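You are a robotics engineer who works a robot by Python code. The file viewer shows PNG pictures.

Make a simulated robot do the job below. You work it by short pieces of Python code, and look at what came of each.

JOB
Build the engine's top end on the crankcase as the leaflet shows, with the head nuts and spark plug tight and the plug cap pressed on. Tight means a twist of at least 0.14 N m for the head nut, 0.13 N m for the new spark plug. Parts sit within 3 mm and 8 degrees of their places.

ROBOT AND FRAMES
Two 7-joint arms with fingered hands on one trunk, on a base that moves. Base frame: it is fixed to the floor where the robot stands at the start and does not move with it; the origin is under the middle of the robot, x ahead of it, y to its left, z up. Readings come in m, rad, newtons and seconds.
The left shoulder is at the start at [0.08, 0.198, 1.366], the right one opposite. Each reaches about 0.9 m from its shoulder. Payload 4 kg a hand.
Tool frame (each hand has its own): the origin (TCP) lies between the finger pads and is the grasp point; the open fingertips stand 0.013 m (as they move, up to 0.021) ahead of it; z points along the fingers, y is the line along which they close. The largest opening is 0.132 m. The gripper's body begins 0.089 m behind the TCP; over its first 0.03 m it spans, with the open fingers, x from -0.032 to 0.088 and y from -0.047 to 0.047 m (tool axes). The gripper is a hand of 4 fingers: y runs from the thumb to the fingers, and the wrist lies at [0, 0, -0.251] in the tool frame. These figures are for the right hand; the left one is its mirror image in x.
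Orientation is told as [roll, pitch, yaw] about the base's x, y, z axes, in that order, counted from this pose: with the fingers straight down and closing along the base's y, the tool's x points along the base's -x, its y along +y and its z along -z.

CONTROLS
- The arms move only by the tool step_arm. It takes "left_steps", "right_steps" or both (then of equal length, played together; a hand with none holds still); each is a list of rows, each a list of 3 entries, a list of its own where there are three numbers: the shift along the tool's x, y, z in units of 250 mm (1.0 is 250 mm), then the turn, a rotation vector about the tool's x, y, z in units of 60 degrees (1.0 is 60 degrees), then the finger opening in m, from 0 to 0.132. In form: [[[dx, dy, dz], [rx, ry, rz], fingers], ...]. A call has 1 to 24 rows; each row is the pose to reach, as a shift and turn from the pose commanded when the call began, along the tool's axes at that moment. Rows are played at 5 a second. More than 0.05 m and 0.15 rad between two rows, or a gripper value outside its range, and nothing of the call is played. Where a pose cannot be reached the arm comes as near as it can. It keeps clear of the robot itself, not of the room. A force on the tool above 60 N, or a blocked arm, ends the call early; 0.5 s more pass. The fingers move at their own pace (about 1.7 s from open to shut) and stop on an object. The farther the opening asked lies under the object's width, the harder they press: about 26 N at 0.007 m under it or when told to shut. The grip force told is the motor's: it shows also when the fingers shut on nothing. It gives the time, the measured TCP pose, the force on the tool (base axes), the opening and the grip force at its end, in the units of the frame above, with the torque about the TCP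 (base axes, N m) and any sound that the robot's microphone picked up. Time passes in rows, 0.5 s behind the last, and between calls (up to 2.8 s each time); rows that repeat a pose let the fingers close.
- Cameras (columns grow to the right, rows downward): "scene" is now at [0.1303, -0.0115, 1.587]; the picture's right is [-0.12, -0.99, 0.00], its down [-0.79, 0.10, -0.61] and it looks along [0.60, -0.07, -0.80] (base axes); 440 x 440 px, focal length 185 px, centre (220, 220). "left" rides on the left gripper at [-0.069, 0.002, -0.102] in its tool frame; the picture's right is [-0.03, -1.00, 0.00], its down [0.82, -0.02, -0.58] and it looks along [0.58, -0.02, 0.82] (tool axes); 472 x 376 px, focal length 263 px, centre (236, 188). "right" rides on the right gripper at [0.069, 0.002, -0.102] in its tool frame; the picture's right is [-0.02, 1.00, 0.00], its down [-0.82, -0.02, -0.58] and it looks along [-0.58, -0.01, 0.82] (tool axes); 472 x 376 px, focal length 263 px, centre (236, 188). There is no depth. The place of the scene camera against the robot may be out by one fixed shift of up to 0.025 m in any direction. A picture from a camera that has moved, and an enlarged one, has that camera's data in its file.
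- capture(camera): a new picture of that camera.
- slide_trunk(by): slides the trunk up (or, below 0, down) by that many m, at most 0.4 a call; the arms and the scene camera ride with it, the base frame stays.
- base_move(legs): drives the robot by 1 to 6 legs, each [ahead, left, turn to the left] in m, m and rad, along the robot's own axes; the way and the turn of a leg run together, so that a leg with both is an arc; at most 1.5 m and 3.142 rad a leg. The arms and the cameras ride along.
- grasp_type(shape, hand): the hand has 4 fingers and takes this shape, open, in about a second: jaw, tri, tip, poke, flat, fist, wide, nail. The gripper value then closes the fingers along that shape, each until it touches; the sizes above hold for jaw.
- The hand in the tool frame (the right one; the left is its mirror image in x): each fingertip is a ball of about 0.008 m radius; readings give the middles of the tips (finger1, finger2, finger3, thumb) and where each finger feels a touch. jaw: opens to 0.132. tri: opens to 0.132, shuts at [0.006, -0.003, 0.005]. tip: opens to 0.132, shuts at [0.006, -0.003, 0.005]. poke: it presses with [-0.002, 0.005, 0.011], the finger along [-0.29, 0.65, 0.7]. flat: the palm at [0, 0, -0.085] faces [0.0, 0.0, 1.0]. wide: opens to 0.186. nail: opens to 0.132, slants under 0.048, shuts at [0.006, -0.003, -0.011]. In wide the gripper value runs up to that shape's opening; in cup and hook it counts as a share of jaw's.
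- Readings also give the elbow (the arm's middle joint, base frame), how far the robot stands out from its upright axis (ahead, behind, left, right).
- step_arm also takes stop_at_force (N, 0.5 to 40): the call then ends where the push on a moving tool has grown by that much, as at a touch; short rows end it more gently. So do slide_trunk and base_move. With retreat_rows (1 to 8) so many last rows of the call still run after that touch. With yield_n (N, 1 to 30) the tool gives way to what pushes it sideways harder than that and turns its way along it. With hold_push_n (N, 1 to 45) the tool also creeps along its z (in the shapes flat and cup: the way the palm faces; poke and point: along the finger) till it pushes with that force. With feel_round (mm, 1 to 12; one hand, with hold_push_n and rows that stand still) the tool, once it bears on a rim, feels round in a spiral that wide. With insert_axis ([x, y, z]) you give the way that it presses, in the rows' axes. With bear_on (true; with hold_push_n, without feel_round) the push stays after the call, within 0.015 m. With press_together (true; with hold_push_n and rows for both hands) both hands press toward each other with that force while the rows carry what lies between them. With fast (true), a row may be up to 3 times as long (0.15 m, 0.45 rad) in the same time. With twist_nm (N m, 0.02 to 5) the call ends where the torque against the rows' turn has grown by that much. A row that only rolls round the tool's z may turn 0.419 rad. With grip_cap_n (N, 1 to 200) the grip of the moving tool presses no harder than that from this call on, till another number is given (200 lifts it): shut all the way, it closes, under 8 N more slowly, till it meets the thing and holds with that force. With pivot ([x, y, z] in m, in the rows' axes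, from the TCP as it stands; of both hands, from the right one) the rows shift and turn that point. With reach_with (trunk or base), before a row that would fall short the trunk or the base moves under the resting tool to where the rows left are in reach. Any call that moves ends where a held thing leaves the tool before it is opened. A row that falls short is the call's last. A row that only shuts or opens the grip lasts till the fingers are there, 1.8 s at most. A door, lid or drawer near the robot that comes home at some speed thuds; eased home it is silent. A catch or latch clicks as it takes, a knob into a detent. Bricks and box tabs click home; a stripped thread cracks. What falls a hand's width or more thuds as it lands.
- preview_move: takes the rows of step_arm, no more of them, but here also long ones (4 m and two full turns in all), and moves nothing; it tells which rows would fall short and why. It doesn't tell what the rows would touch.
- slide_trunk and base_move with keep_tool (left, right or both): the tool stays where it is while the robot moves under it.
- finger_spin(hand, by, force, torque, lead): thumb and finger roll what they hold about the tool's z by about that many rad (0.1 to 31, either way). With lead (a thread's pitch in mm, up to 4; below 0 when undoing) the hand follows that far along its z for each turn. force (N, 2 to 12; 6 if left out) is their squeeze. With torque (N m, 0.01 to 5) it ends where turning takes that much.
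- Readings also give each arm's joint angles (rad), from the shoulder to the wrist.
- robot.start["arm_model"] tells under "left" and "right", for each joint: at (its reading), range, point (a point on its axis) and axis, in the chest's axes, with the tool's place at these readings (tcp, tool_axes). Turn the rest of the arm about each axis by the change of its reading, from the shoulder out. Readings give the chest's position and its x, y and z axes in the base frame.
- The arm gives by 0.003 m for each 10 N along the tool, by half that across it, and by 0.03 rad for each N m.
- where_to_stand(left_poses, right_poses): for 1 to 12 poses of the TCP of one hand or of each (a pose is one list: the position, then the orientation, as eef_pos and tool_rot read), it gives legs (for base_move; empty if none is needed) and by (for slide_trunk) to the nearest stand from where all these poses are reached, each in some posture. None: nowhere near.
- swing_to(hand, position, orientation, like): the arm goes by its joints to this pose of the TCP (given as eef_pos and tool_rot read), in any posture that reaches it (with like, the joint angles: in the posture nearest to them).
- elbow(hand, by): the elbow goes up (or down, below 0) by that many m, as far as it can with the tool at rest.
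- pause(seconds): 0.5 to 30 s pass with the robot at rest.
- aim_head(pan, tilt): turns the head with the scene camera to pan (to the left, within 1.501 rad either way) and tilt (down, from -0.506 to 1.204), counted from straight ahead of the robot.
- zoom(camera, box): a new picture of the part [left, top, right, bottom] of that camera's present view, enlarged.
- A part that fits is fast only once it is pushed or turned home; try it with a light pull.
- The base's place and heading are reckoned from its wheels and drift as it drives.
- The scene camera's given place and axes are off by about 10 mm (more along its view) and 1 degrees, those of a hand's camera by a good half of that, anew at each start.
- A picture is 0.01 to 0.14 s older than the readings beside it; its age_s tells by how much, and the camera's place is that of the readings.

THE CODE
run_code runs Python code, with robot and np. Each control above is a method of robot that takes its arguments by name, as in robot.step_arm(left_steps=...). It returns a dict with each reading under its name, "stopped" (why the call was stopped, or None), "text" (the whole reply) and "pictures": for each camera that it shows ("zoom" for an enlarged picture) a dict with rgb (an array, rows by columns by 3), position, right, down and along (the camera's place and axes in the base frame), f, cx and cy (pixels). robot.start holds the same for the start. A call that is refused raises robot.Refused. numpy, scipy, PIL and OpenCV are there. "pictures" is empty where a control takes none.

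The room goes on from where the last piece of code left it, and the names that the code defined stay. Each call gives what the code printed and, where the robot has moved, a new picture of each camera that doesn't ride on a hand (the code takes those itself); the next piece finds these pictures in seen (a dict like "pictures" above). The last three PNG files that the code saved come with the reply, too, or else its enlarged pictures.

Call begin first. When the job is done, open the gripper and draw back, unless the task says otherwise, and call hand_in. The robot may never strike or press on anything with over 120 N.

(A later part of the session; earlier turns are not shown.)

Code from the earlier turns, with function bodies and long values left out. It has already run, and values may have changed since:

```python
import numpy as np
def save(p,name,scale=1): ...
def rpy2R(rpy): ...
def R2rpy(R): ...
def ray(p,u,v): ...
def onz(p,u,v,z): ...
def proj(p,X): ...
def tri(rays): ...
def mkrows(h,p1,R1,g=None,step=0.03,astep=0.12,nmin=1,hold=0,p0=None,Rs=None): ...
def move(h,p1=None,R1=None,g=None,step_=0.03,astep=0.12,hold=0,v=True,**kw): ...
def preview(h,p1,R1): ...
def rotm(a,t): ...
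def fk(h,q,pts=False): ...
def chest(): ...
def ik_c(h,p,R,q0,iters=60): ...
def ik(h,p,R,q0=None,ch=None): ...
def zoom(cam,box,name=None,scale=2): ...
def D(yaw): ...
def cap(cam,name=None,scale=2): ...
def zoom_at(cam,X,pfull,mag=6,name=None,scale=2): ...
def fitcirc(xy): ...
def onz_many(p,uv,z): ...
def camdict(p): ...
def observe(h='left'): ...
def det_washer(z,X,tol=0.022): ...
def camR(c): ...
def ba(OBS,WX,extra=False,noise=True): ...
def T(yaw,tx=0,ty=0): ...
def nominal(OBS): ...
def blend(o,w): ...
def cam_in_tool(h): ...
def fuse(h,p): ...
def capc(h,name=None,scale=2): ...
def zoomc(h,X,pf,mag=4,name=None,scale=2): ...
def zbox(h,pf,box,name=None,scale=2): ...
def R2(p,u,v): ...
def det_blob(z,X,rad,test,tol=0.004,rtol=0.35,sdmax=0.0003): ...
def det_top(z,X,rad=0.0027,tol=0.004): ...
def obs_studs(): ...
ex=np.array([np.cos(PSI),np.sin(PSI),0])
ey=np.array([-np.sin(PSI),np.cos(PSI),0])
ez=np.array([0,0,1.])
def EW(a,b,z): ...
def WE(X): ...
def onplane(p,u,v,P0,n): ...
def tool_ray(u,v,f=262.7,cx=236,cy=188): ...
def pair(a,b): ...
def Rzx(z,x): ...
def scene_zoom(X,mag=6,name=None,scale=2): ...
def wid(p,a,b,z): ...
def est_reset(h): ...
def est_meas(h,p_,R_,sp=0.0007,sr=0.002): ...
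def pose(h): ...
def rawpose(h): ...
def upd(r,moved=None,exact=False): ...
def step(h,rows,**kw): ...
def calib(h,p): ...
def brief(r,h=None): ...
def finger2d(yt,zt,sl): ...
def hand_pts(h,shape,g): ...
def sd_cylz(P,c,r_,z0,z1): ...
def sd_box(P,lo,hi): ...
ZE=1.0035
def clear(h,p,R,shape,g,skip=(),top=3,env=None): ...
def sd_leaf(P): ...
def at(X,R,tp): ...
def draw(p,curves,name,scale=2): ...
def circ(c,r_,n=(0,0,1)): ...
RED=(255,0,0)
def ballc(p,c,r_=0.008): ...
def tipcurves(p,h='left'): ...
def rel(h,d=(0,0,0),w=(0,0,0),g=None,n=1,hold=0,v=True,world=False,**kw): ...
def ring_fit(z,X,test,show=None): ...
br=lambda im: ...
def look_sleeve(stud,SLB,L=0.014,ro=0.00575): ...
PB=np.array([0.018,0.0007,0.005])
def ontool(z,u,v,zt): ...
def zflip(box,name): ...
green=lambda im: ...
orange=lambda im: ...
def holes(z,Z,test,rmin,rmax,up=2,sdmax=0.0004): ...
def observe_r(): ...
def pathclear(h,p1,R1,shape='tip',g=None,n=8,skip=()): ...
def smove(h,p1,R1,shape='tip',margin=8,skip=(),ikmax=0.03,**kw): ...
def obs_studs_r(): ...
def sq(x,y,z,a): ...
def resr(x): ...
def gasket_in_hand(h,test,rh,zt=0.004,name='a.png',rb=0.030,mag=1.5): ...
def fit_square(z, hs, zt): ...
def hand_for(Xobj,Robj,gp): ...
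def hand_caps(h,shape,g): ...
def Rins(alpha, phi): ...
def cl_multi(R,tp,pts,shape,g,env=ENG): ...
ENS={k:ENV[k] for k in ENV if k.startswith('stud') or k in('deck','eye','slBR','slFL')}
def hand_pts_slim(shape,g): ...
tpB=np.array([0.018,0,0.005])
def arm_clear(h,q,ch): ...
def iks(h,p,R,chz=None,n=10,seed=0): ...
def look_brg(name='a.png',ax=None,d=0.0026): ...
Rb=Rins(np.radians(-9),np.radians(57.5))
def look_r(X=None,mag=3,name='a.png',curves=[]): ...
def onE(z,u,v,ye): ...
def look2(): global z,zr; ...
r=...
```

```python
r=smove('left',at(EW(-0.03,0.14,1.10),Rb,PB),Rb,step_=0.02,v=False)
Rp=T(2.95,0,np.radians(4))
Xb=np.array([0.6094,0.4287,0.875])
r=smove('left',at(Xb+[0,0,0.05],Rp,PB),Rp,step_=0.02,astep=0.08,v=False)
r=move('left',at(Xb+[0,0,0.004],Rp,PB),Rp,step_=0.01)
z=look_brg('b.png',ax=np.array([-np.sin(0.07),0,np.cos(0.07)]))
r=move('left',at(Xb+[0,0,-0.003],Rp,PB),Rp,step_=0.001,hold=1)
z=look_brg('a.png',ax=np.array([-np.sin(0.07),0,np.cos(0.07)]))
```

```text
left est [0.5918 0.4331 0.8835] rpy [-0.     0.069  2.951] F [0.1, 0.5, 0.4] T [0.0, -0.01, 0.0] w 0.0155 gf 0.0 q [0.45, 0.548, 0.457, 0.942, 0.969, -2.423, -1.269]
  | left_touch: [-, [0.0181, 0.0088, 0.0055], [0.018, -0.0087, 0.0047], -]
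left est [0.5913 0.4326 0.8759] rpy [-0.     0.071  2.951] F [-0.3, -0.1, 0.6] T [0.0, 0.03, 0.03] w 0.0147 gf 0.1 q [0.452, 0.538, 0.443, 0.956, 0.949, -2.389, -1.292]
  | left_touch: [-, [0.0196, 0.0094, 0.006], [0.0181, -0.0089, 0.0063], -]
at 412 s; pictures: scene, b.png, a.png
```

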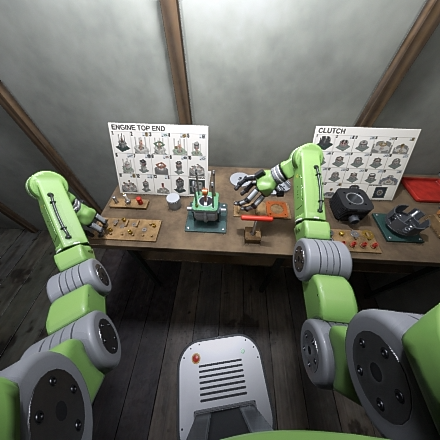

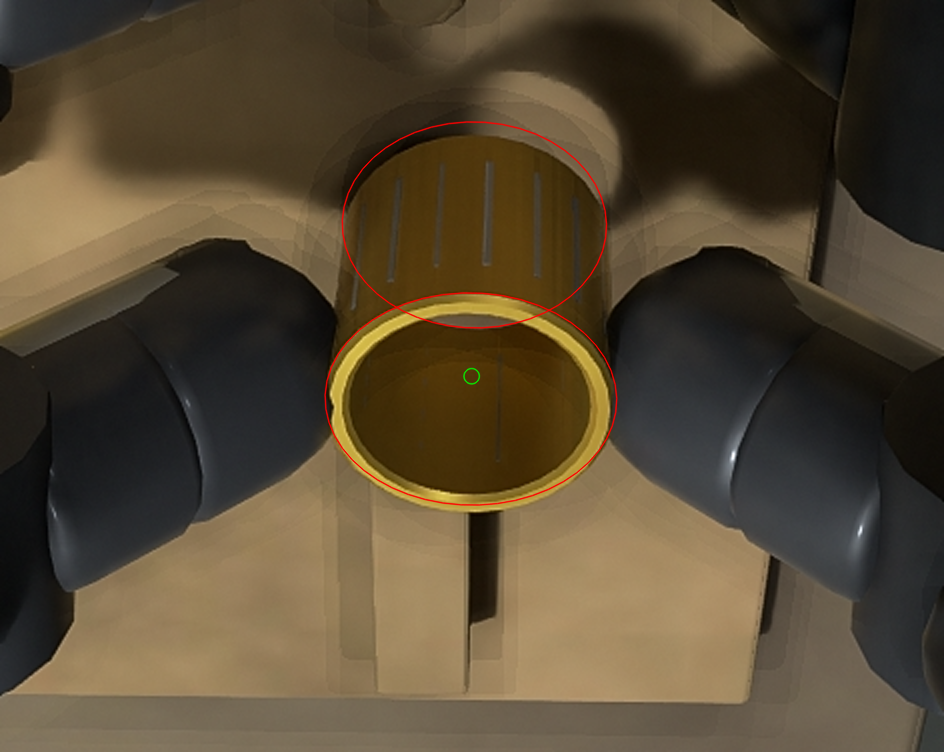

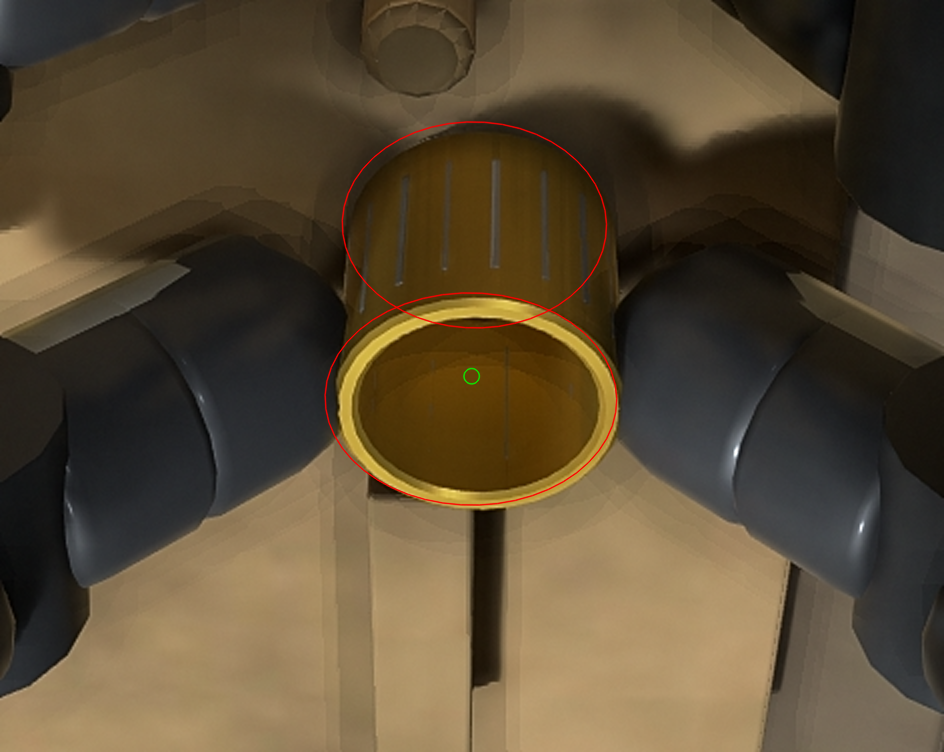

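```python
r=rel('left',g=0.023,hold=3,v=False)
r=rel('left',[0,0,0.0017],w=pose('left')[1][:,1]*np.radians(6.5),n=3,world=True,pivot=list(PB),hold=2)
aa=np.radians(-10.5);AX=np.array([np.sin(aa),0,np.cos(aa)])
z=look_brg('a.png',ax=AX,d=0.0013);print(pose('left')[0]+pose('left')[1]@PB)
```

```text
left est [0.5909 0.4326 0.8753] rpy [-0.     0.185  2.953] F [0.3, -0.3, 2.4] T [0.01, 0.08, 0.02] w 0.0235 gf 0.1 q [0.483, 0.45, 0.468, 1.065, 0.974, -2.321, -1.347]
  | left_mean force: [0.21, -0.53, 2.71]
  | left_touch: [[-0.0231, 0.0187, 0.0136], -, -, [-0.0228, -0.0222, 0.0131]]
  | right_mean force: [0.2, 0.12, -0.13]
[0.6088 0.4285 0.8741]
at 415 s; pictures: scene, a.png
```

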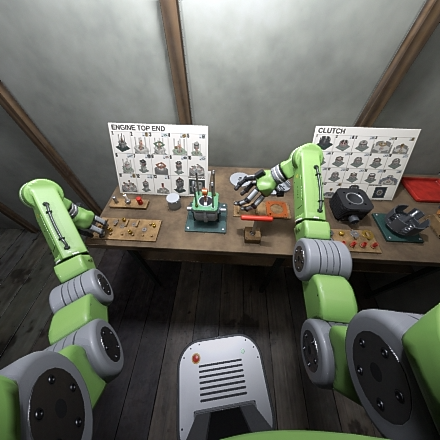

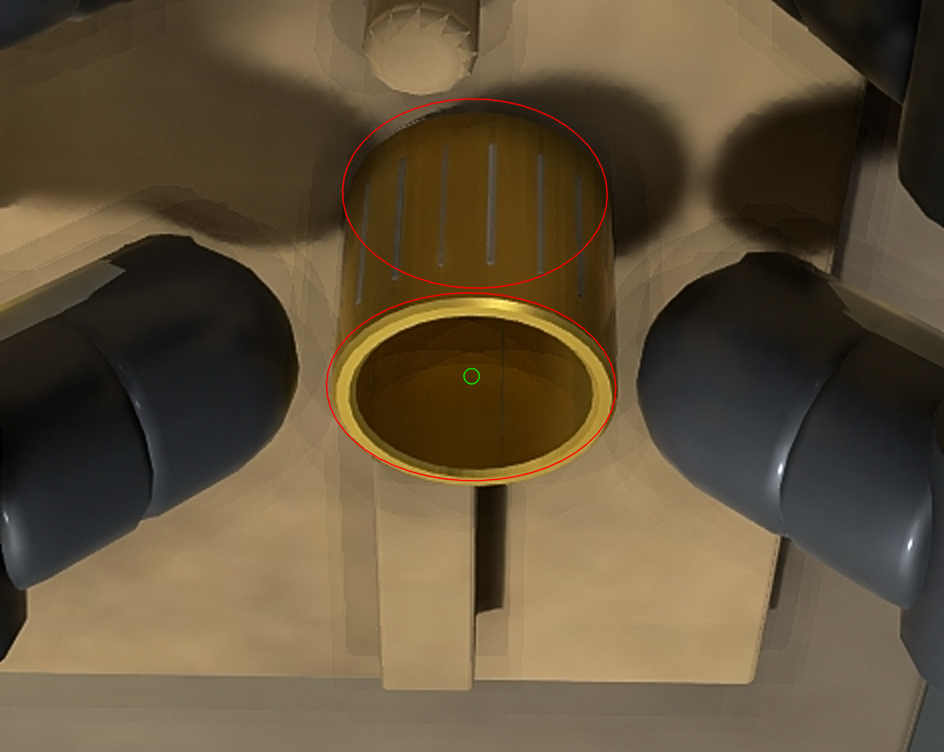

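```python
r=rel('left',[0,0,0.0006],world=True,hold=1,v=False)
r=rel('left',g=0.015,hold=5,grip_cap_n=5);print(r['left_fingertips'])
z=look_brg('b.png',ax=AX,d=0.0013)
if not r['stopped']:
    r=rel('left',[0,0,0.008],n=4,world=True,hold=1)
    r=upd(robot.pause(seconds=2));z=look_brg('a.png',ax=AX,d=0.0013)
```

```text
left est [0.5906 0.4323 0.8766] rpy [0.001 0.185 2.953] F [-0.2, -1.0, 3.6] T [0.02, 0.09, 0.01] w 0.0152 gf 0.0 q [0.487, 0.447, 0.468, 1.07, 0.976, -2.318, -1.351]
  | left_mean force: [-0.28, -0.45, 1.88]
  | left_touch: [[-0.0229, 0.0137, 0.0141], [0.0179, 0.009, 0.006], [0.0179, -0.0083, 0.0057], [-0.0229, -0.0184, 0.0145]]
  | right_mean force: [-0.02, -0.05, -0.06]
[[-0.0181, 0.0152, 0.0049], [0.0177, 0.0157, 0.0061], [0.018, -0.016, 0.0056], [-0.0191, -0.0167, 0.0051]]
left est [0.5904 0.4323 0.8845] rpy [0.001 0.186 2.953] F [-0.1, -0.2, 1.0] T [0.0, 0.01, -0.01] w 0.0146 gf 0.0 q [0.485, 0.443, 0.49, 1.068, 0.997, -2.346, -1.33]
  | left_touch: [-, [0.0186, 0.0085, 0.0045], [0.018, -0.0091, 0.0053], -]
at 421 s; pictures: scene, b.png, a.png
```

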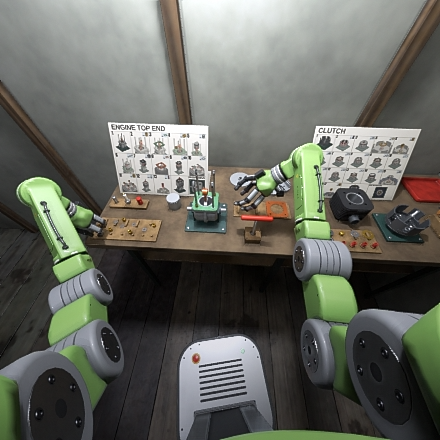

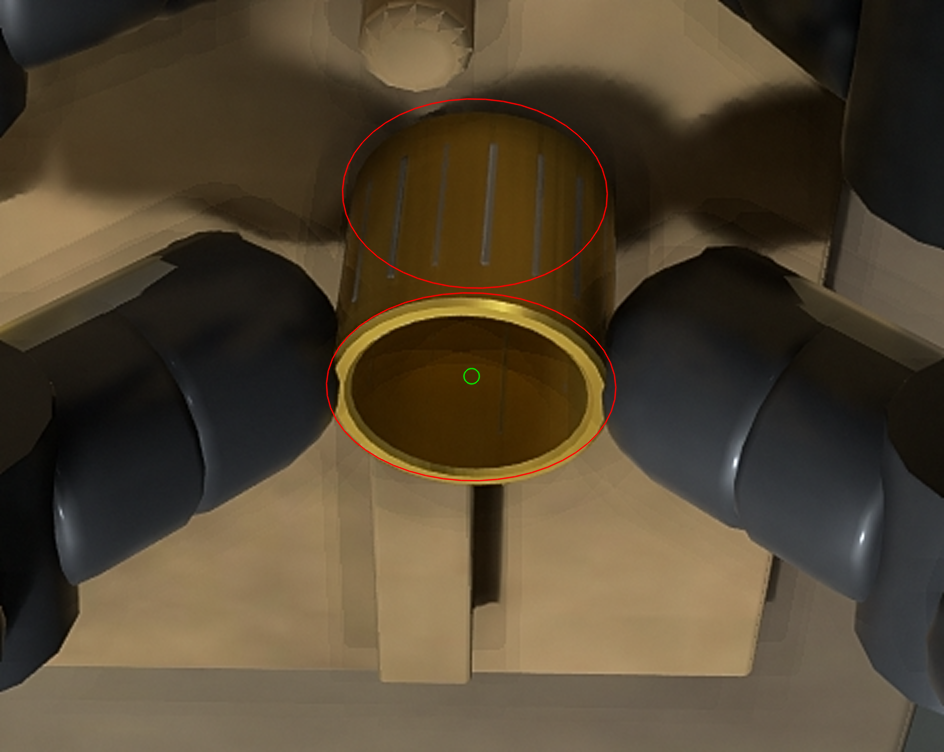

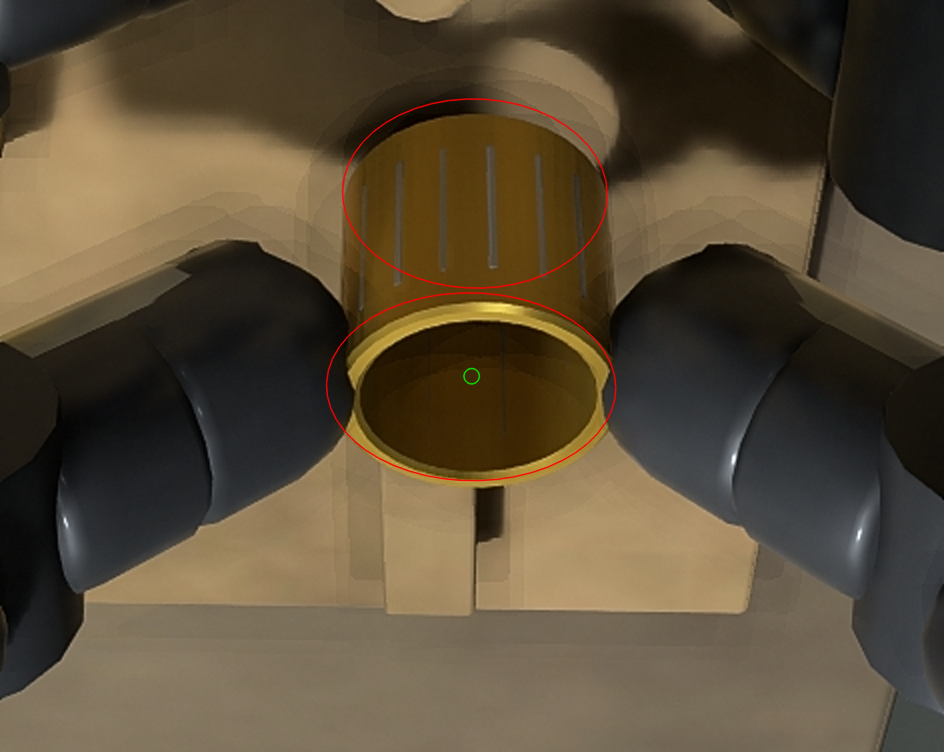

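```python
r=move('left',at([0.60,0.40,0.93],Rp,PB),Rp,step_=0.01,v=False)
r=smove('left',at(EW(-0.04,0.14,1.02),Rb,PB),Rb,step_=0.015,astep=0.06,v=False)
r=smove('left',at(EW(-0.01,0.10,1.125),Rb,PB),Rb,step_=0.02,v=False)
r=move('left',at(EW(0.0003,0.021,1.122),Rb,PB),Rb,step_=0.015,v=False)
r=move('left',at(EW(0.0003,0.021,1.036),Rb,PB),Rb,step_=0.005,stop_at_force=3)
c=pose('left')[0]+pose('left')[1]@PB;print(WE(c))
zr=look_r(curves=[(circ(c-ey*0.0164,0.0094,ey),RED)])
z=look_brg('b.png',ax=np.array([np.sin(-0.157),0,np.cos(0.157)]),d=0.0015)
```

```text
left est [0.613  0.0203 1.045 ] rpy [ 1.472 -0.558  3.137] F [0.1, 0.1, -0.1] T [0.0, 0.0, -0.02] w 0.0143 gf 0.0 q [0.133, 0.436, 0.827, 0.386, 2.281, -2.206, -0.171]
  | left_touch: [-, [0.0182, 0.0091, 0.0049], [0.0184, -0.0086, 0.0054], -]
[0.0008 0.0213 1.0356]
at 438 s; pictures: scene, a.png, b.png
```

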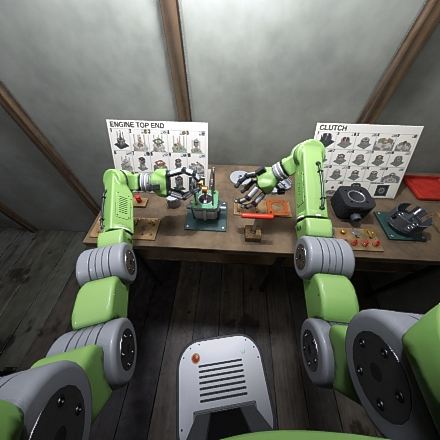

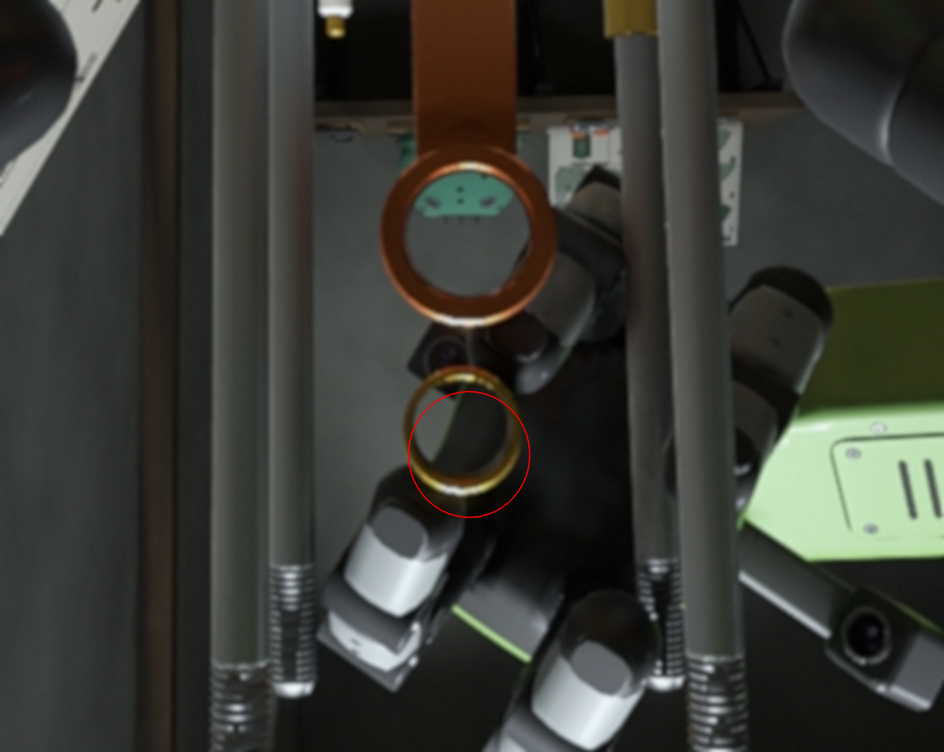

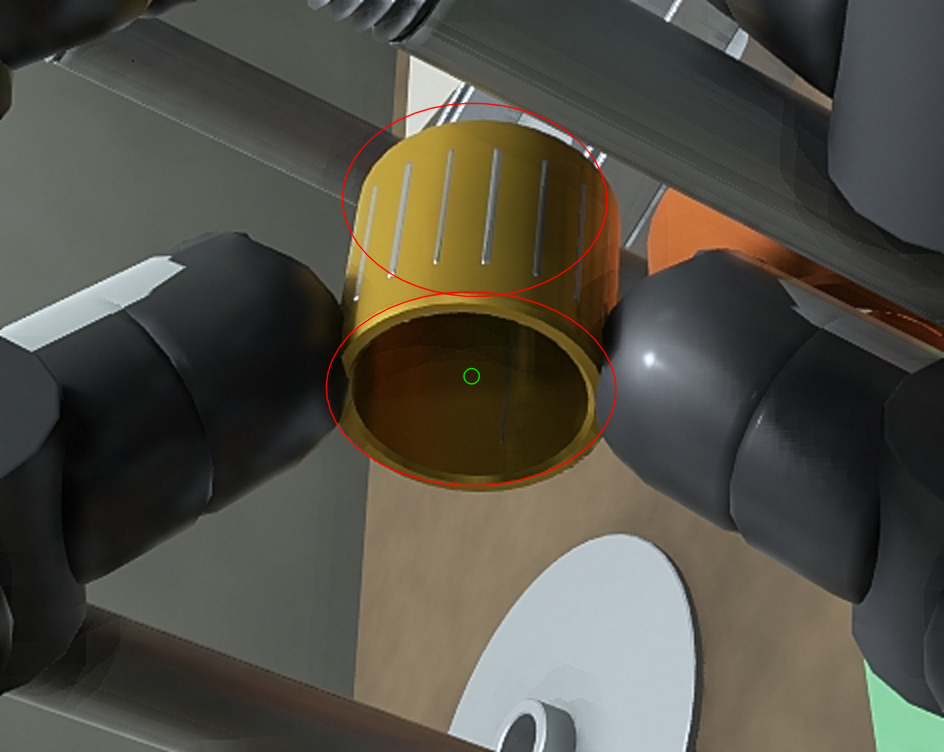

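```python
eye=onE(zr,467,235,-0.009);bi=onE(zr,463,430,0.0055);d=-(bi-eye);print(eye,bi,d)
r=rel('left',ex*d[0]*0.7+ey*0.0047+ez*(-0.004),n=3,world=True,stop_at_force=3)
if not r['stopped']: r=rel('left',ez*(d[2]+0.004),n=8,world=True,stop_at_force=3)
look2()
```

```text
[ 0.0002 -0.009   1.0022] [0.0016 0.0055 1.0321] [-0.0014 -0.0145 -0.0299]
left est [0.6124 0.0252 1.0407] rpy [ 1.472 -0.558  3.137] F [-0.1, 0.4, -0.3] T [-0.02, -0.02, 0.0] w 0.0143 gf 0.1 q [0.141, 0.433, 0.822, 0.384, 2.286, -2.217, -0.175]
  | left_touch: [-, [0.0179, 0.0087, 0.0048], [0.0182, -0.0086, 0.006], -]
left est [0.6124 0.0252 1.0149] rpy [ 1.473 -0.558  3.137] F [0.5, 0.2, 0.3] T [0.04, 0.01, 0.0] w 0.0142 gf 0.0 q [0.143, 0.45, 0.759, 0.372, 2.271, -2.213, -0.237]
  | left_touch: [[-0.024, 0.0184, -0.0044], [0.0184, 0.0082, 0.0043], [0.0183, -0.0097, 0.0051], -]
pinch at [-0.0008  0.026   1.0056]
at 441 s; pictures: scene, a.png, b.png
```

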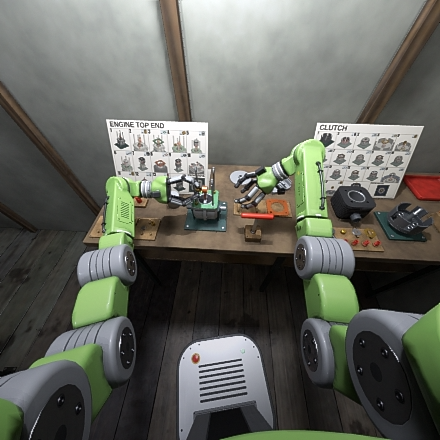

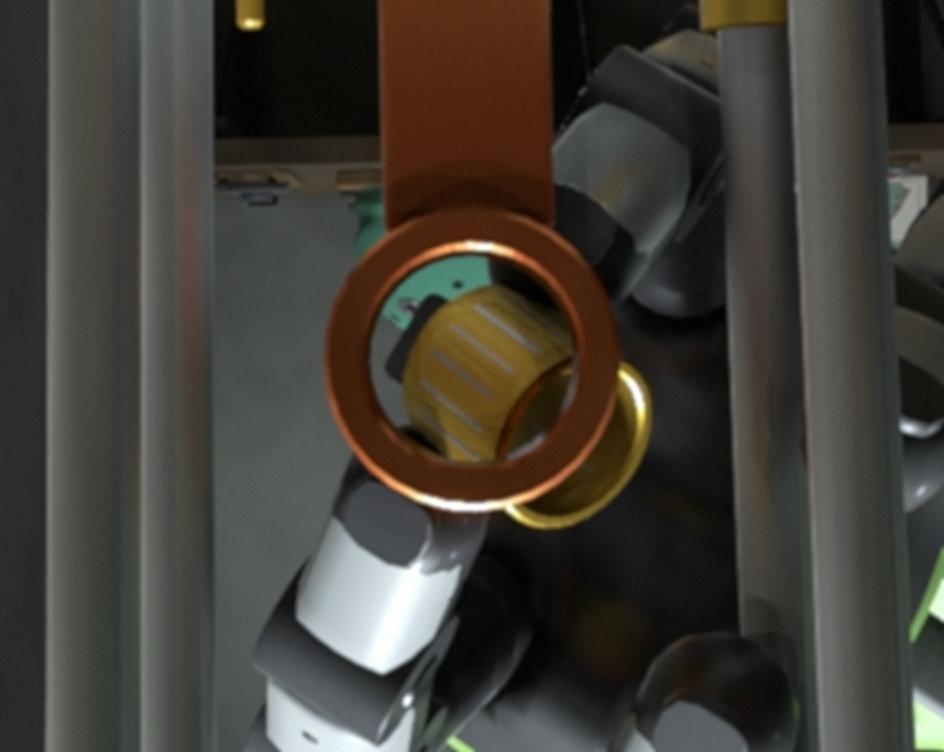

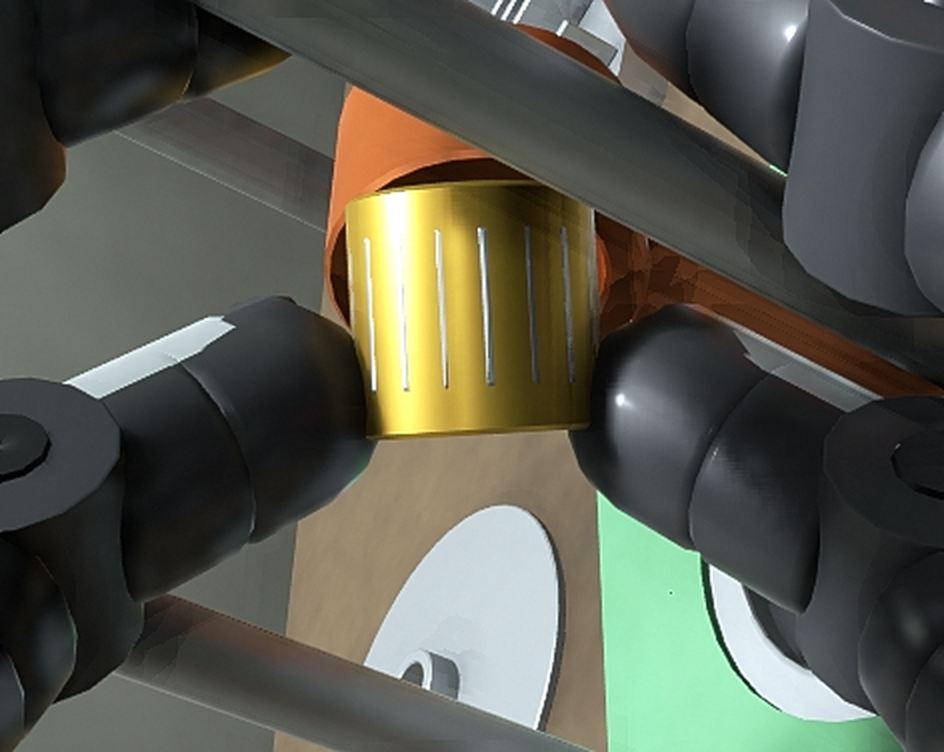

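```python
for ph in (54,56,57.5):
    print(ph,[cl_multi(Rins(np.radians(-9),np.radians(ph)),tpB,[EW(xx,0.0285,ZE)],'tip',0.0145,ENS)[:3] for xx in (-0.001,0,0.001)])
r=rel('left',ex*0.0012+ey*0.002,w=ey*np.radians(1.0),n=3,world=True,pivot=list(PB),hold=2)
look2()
```

```text
54 [(-1.1, 'studFL', 'distA'), (-1.9, 'studFL', 'distA'), (-2.7, 'studFL', 'distA')]
56 [(-0.9, 'studFL', 'distA'), (-1.7, 'studFL', 'distA'), (-2.6, 'studFL', 'distA')]
57.5 [(-1.6, 'studFL', 'distA'), (-1.6, 'studFL', 'distA'), (-2.4, 'studFL', 'distA')]
left est [0.6136 0.0268 1.0152] rpy [ 1.468 -0.575  3.139] F [-0.6, -0.2, -0.1] T [0.0, 0.0, -0.01] w 0.0141 gf 0.0 q [0.145, 0.468, 0.749, 0.358, 2.271, -2.217, -0.223]
  | left_mean force: [-0.56, 0.07, -0.09]
  | left_touch: [-, [0.0182, 0.0092, 0.0062], [0.018, -0.0092, 0.0056], [-0.0136, -0.0144, -0.0011]]
  | right_mean force: [0.46, 0.06, -0.09]
pinch at [-0.      0.0278  1.0056]
at 443 s; pictures: scene, a.png, b.png
```

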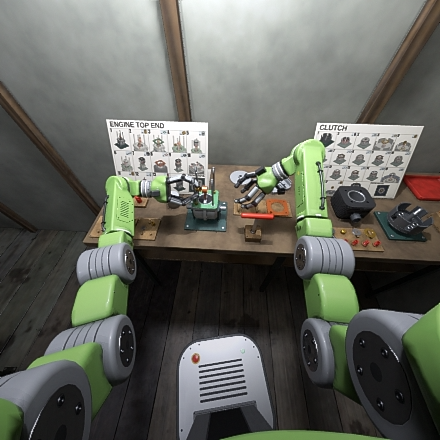

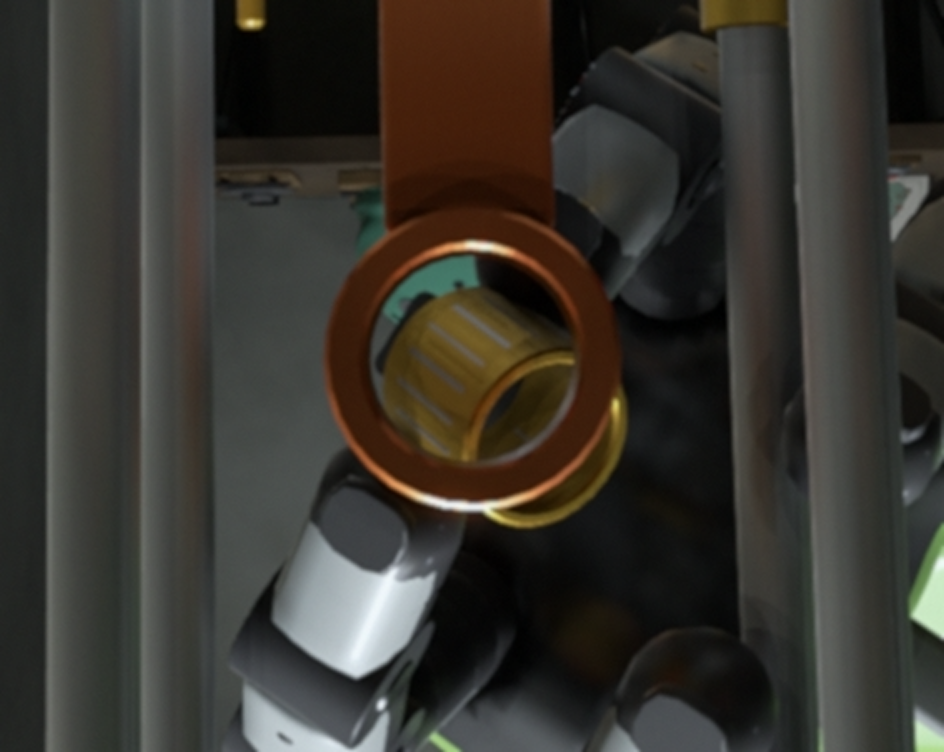

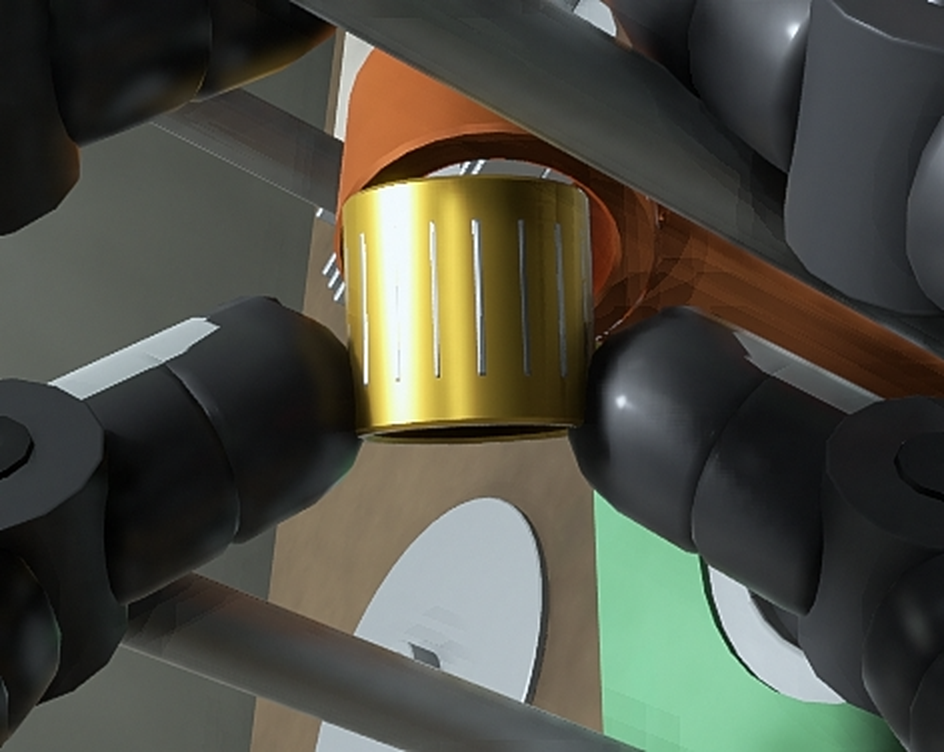

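```python
r=upd(robot.pause(seconds=5));brief(r,'left')
look2()
```

```text
left est [0.6135 0.0266 1.0152] rpy [ 1.469 -0.575  3.139] F [-0.4, 0.6, 0.1] T [0.02, 0.0, 0.03] w 0.0162 gf 0.1 q [0.145, 0.468, 0.747, 0.358, 2.271, -2.217, -0.223]
  | left_mean force: [-0.92, -0.32, 0.08]
  | left_touch: [-, -, -, [-0.0126, -0.0138, -0.0013]]
  | right_mean force: [0.01, -0.04, 0.11]
pinch at [-0.0001  0.0276  1.0056]
at 448 s; pictures: scene, a.png, b.png
```

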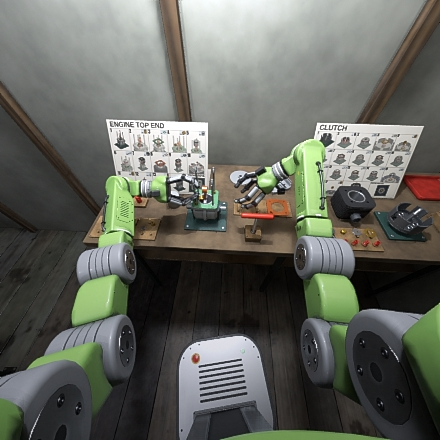

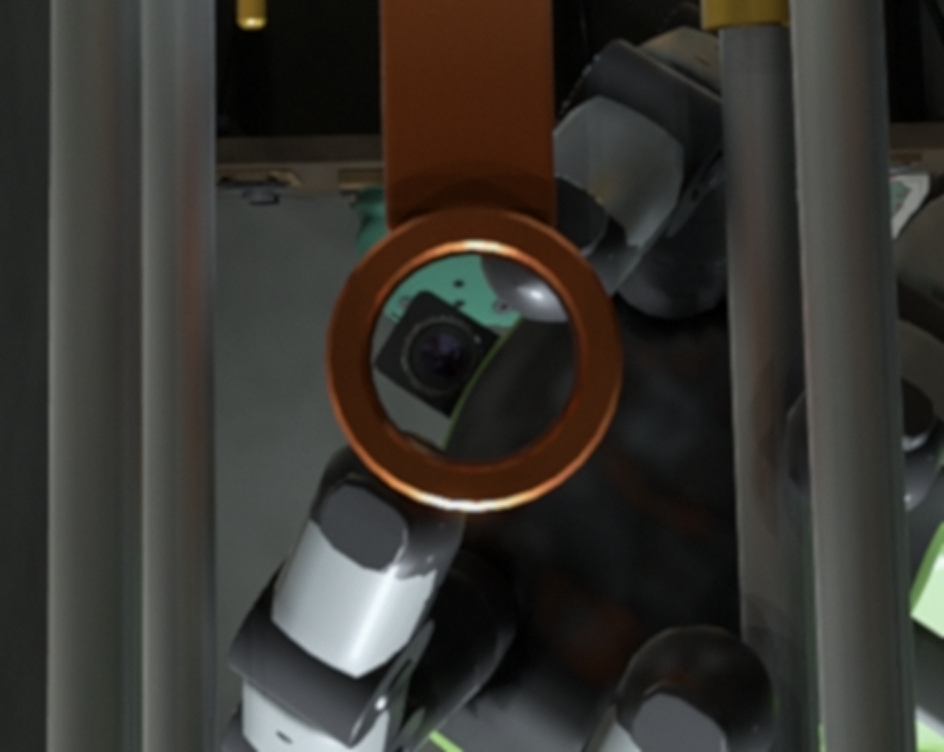

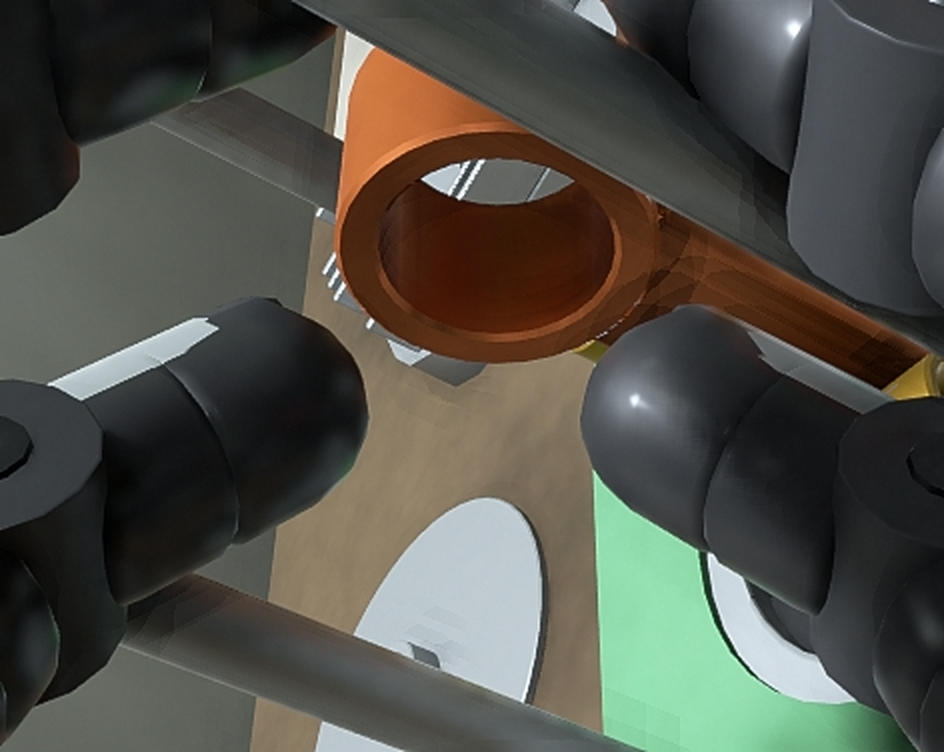

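```python
print(r['text'][-400:])
capc('left','a.png');capc('right','b.png');scene_zoom(EW(0,0.02,0.93),5,'c.png');
```

```text
.0065]]
right_joint angles: [0.23, 0.147, 1.307, 0.431, 1.648, -2.288, -2.112]
right_elbow: [0.2698, -0.2415, 1.1015]
trunk travel left (down, up): [-0.658, 0.182]
robot x, y, heading: [-0.0006, -0.0009, -0.004]
stands out: [0.69, 0.275, 0.331, 0.369]
chest position: [0.0041, 0.0001, 1.248]
chest axes: [[1.0, 0.0, -0.0031], [0.0, 1.0, 0.0002], [0.0031, -0.0002, 1.0]]
head pan, tilt: [-0.124, 0.92]
at 448 s; pictures: a.png, b.png, c.png
```

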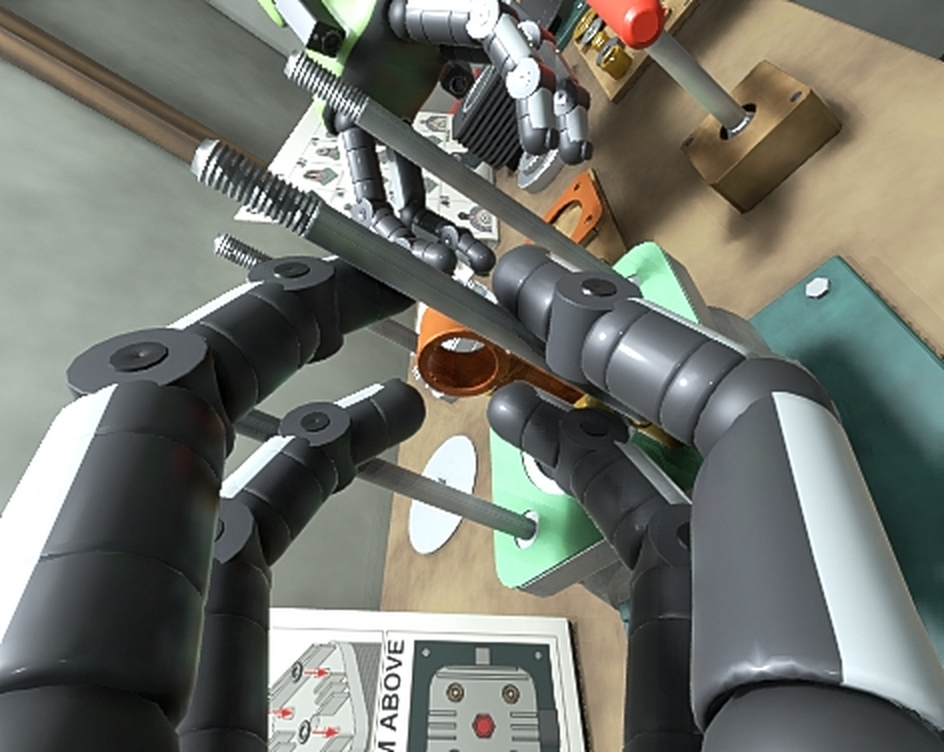

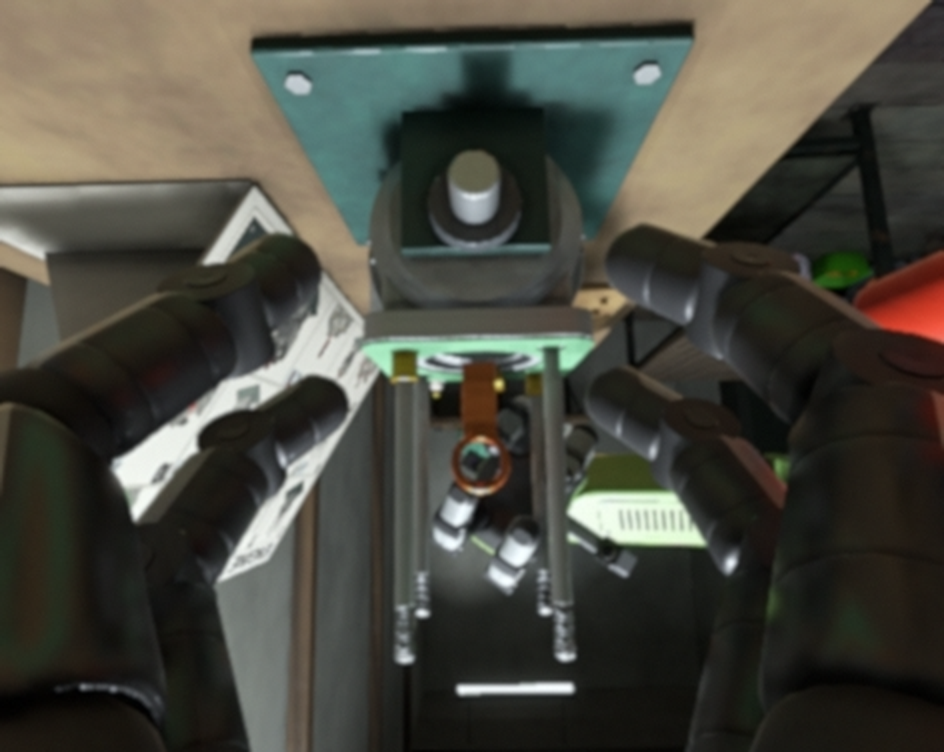

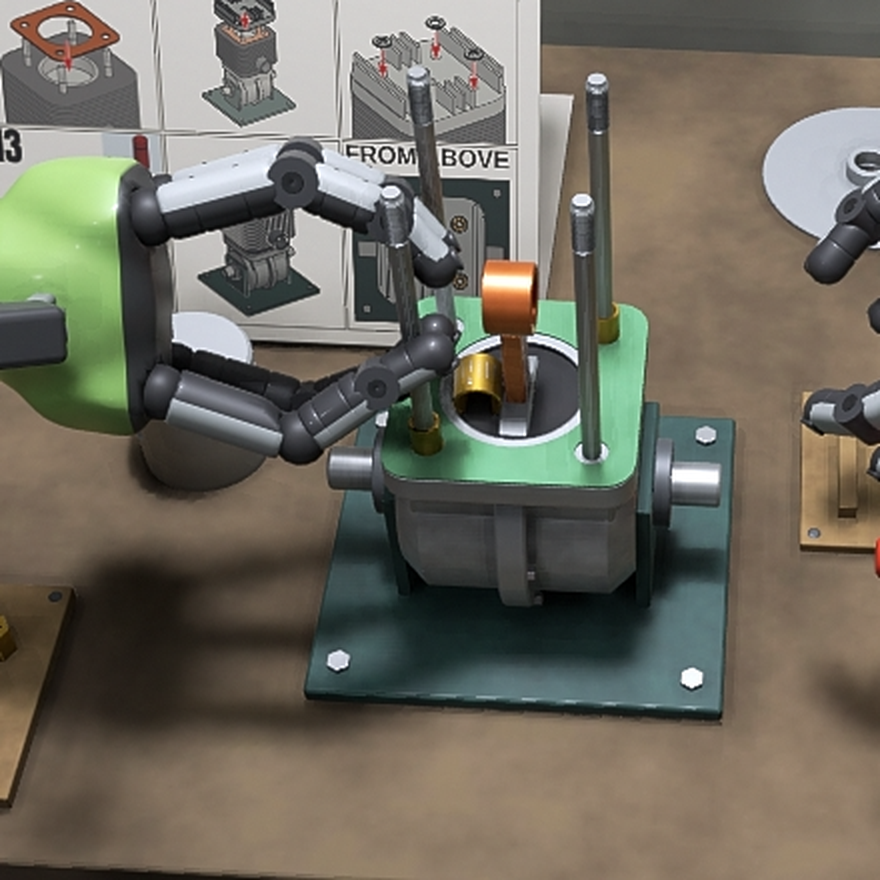

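```python
r=move('left',at(EW(0.0002,0.0215,1.01),Rb,PB),Rb,step_=0.003,v=False)
r=move('left',at(EW(0.0002,0.0215,1.125),Rb,PB),Rb,step_=0.008,stop_at_force=4)
Rq=Rins(np.radians(-9),np.radians(20))
r=smove('left',at(EW(-0.01,0.11,1.125),Rb,PB),Rb,step_=0.02,v=False)
Rq=T(2.95,0,0)
r=smove('left',EW(-0.03,0.11,1.06),T(2.2,0,0.0),v=False,g=0.06)
r=smove('left',EW(0.0,0.085,1.03),T(1.38,0,0.0),g=0.06)
K1=capc('left','b.png');K1z=zoomc('left',EW(0,0.014,0.962),K1,4,'a.png')
zr=look_r(EW(0,0.014,0.962),6,'c.png')
```

```text
left est [0.6122 0.0202 1.1344] rpy [ 1.471 -0.561  3.137] F [0.1, 0.6, -0.2] T [0.0, 0.01, -0.03] w 0.0153 gf 0.0 q [0.133, 0.45, 0.974, 0.429, 2.332, -2.222, 0.052]
left est [0.62   0.1052 1.1183] rpy [ 1.183 -0.323  3.01 ] F [0.3, 0.0, 0.3] T [0.03, -0.01, 0.03] w 0.0597 gf 0.1 q [0.225, 0.97, 0.656, 0.061, 2.524, -2.873, 0.016]
  | left hand out of reach, approached as far as the arm can: row 1 (row 1: joint 4, 6 at its end (1 is at the shoulder); short by 0.003 m and 0.087 rad)
at 458 s; pictures: scene, b.png, a.png, c.png
```

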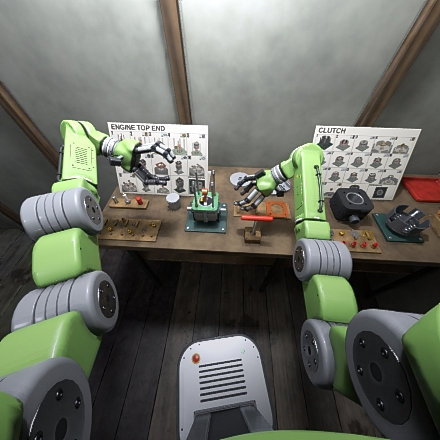

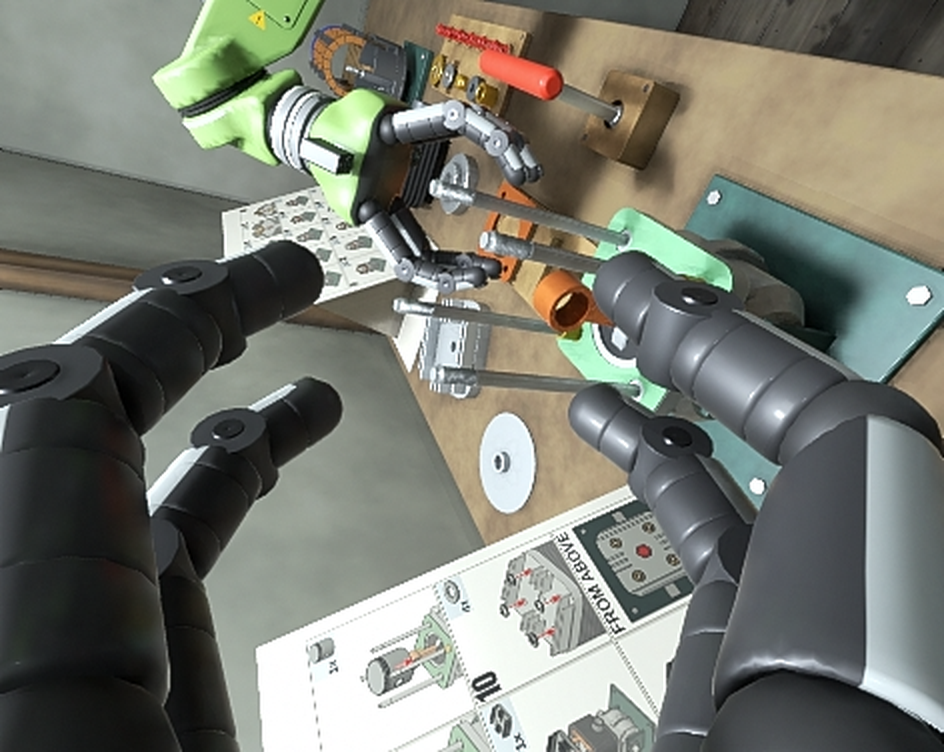

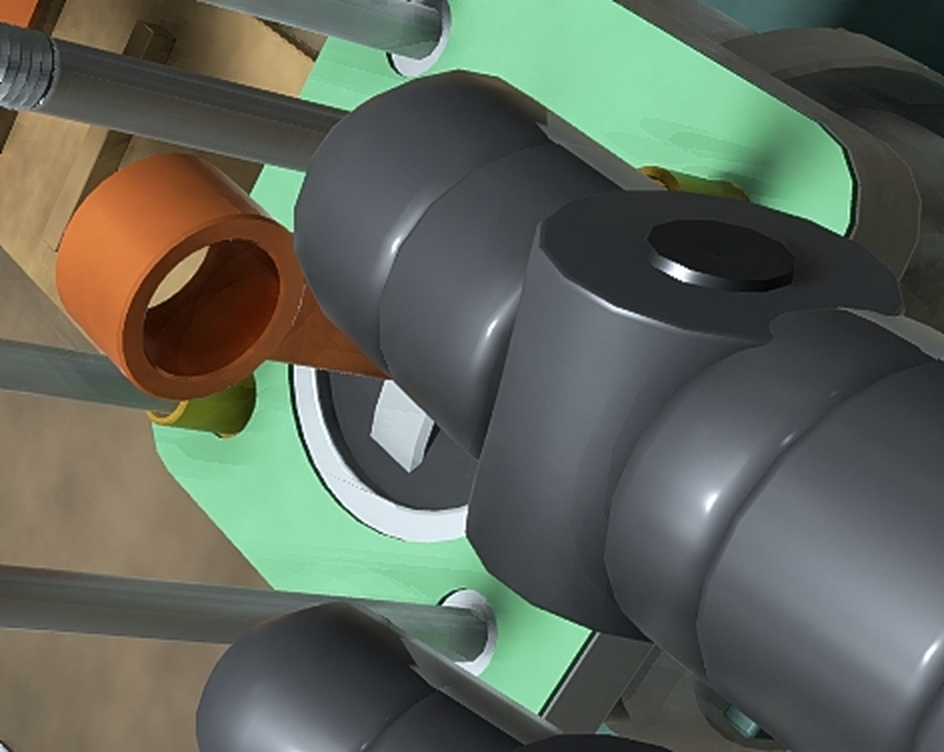

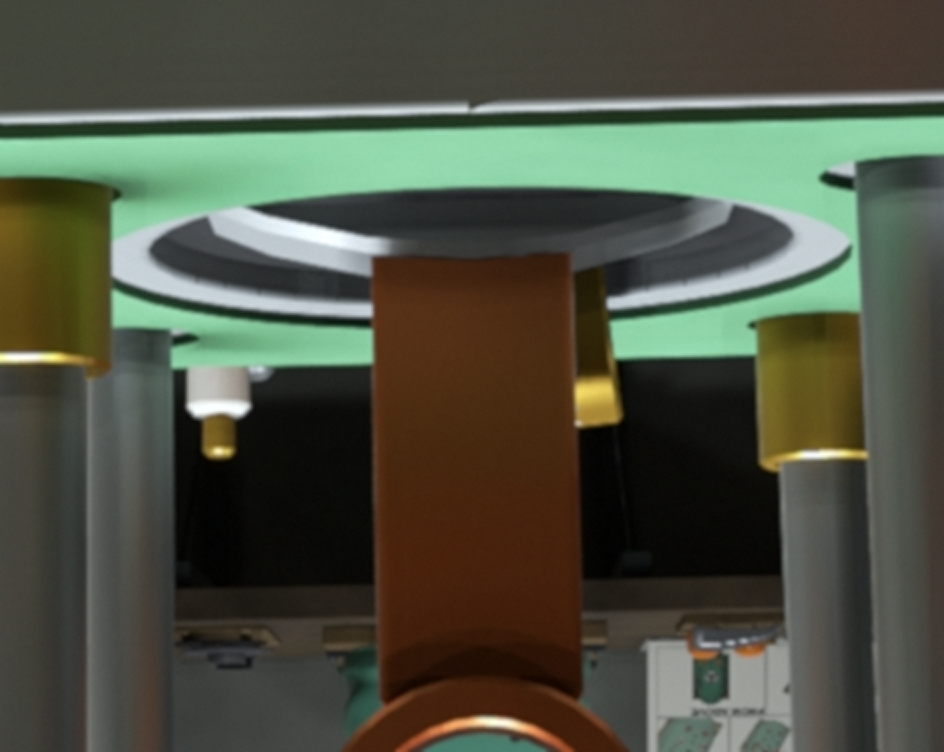

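```python
print('top front corner',onE(zr,622,423,0.0145),'sleeve top',onE(zr,815,460,0.031),'sleeve base',onE(zr,815,322,0.031))
SZ=scene_zoom(EW(0,0.0,0.97),6,'a.png')
r=smove('left',EW(-0.02,0.12,1.03),Rins(np.radians(-9),np.radians(57.5)),g=0.1)
K1=capc('left','b.png');K1z=zoomc('left',EW(0,0.014,0.962),K1,5,'c.png')
```

```text
top front corner [-0.0125  0.0145  0.9662] sleeve top [-0.0304  0.031   0.9677] sleeve base [-0.0309  0.031   0.9552]
left est [0.6257 0.1174 1.0297] rpy [ 1.473 -0.557  3.134] F [0.6, -0.3, -0.2] T [0.01, 0.0, -0.05] w 0.0974 gf 0.0 q [0.298, 0.71, 0.553, 0.246, 2.431, -2.482, -0.143]
at 459 s; pictures: scene, a.png, b.png, c.png
```

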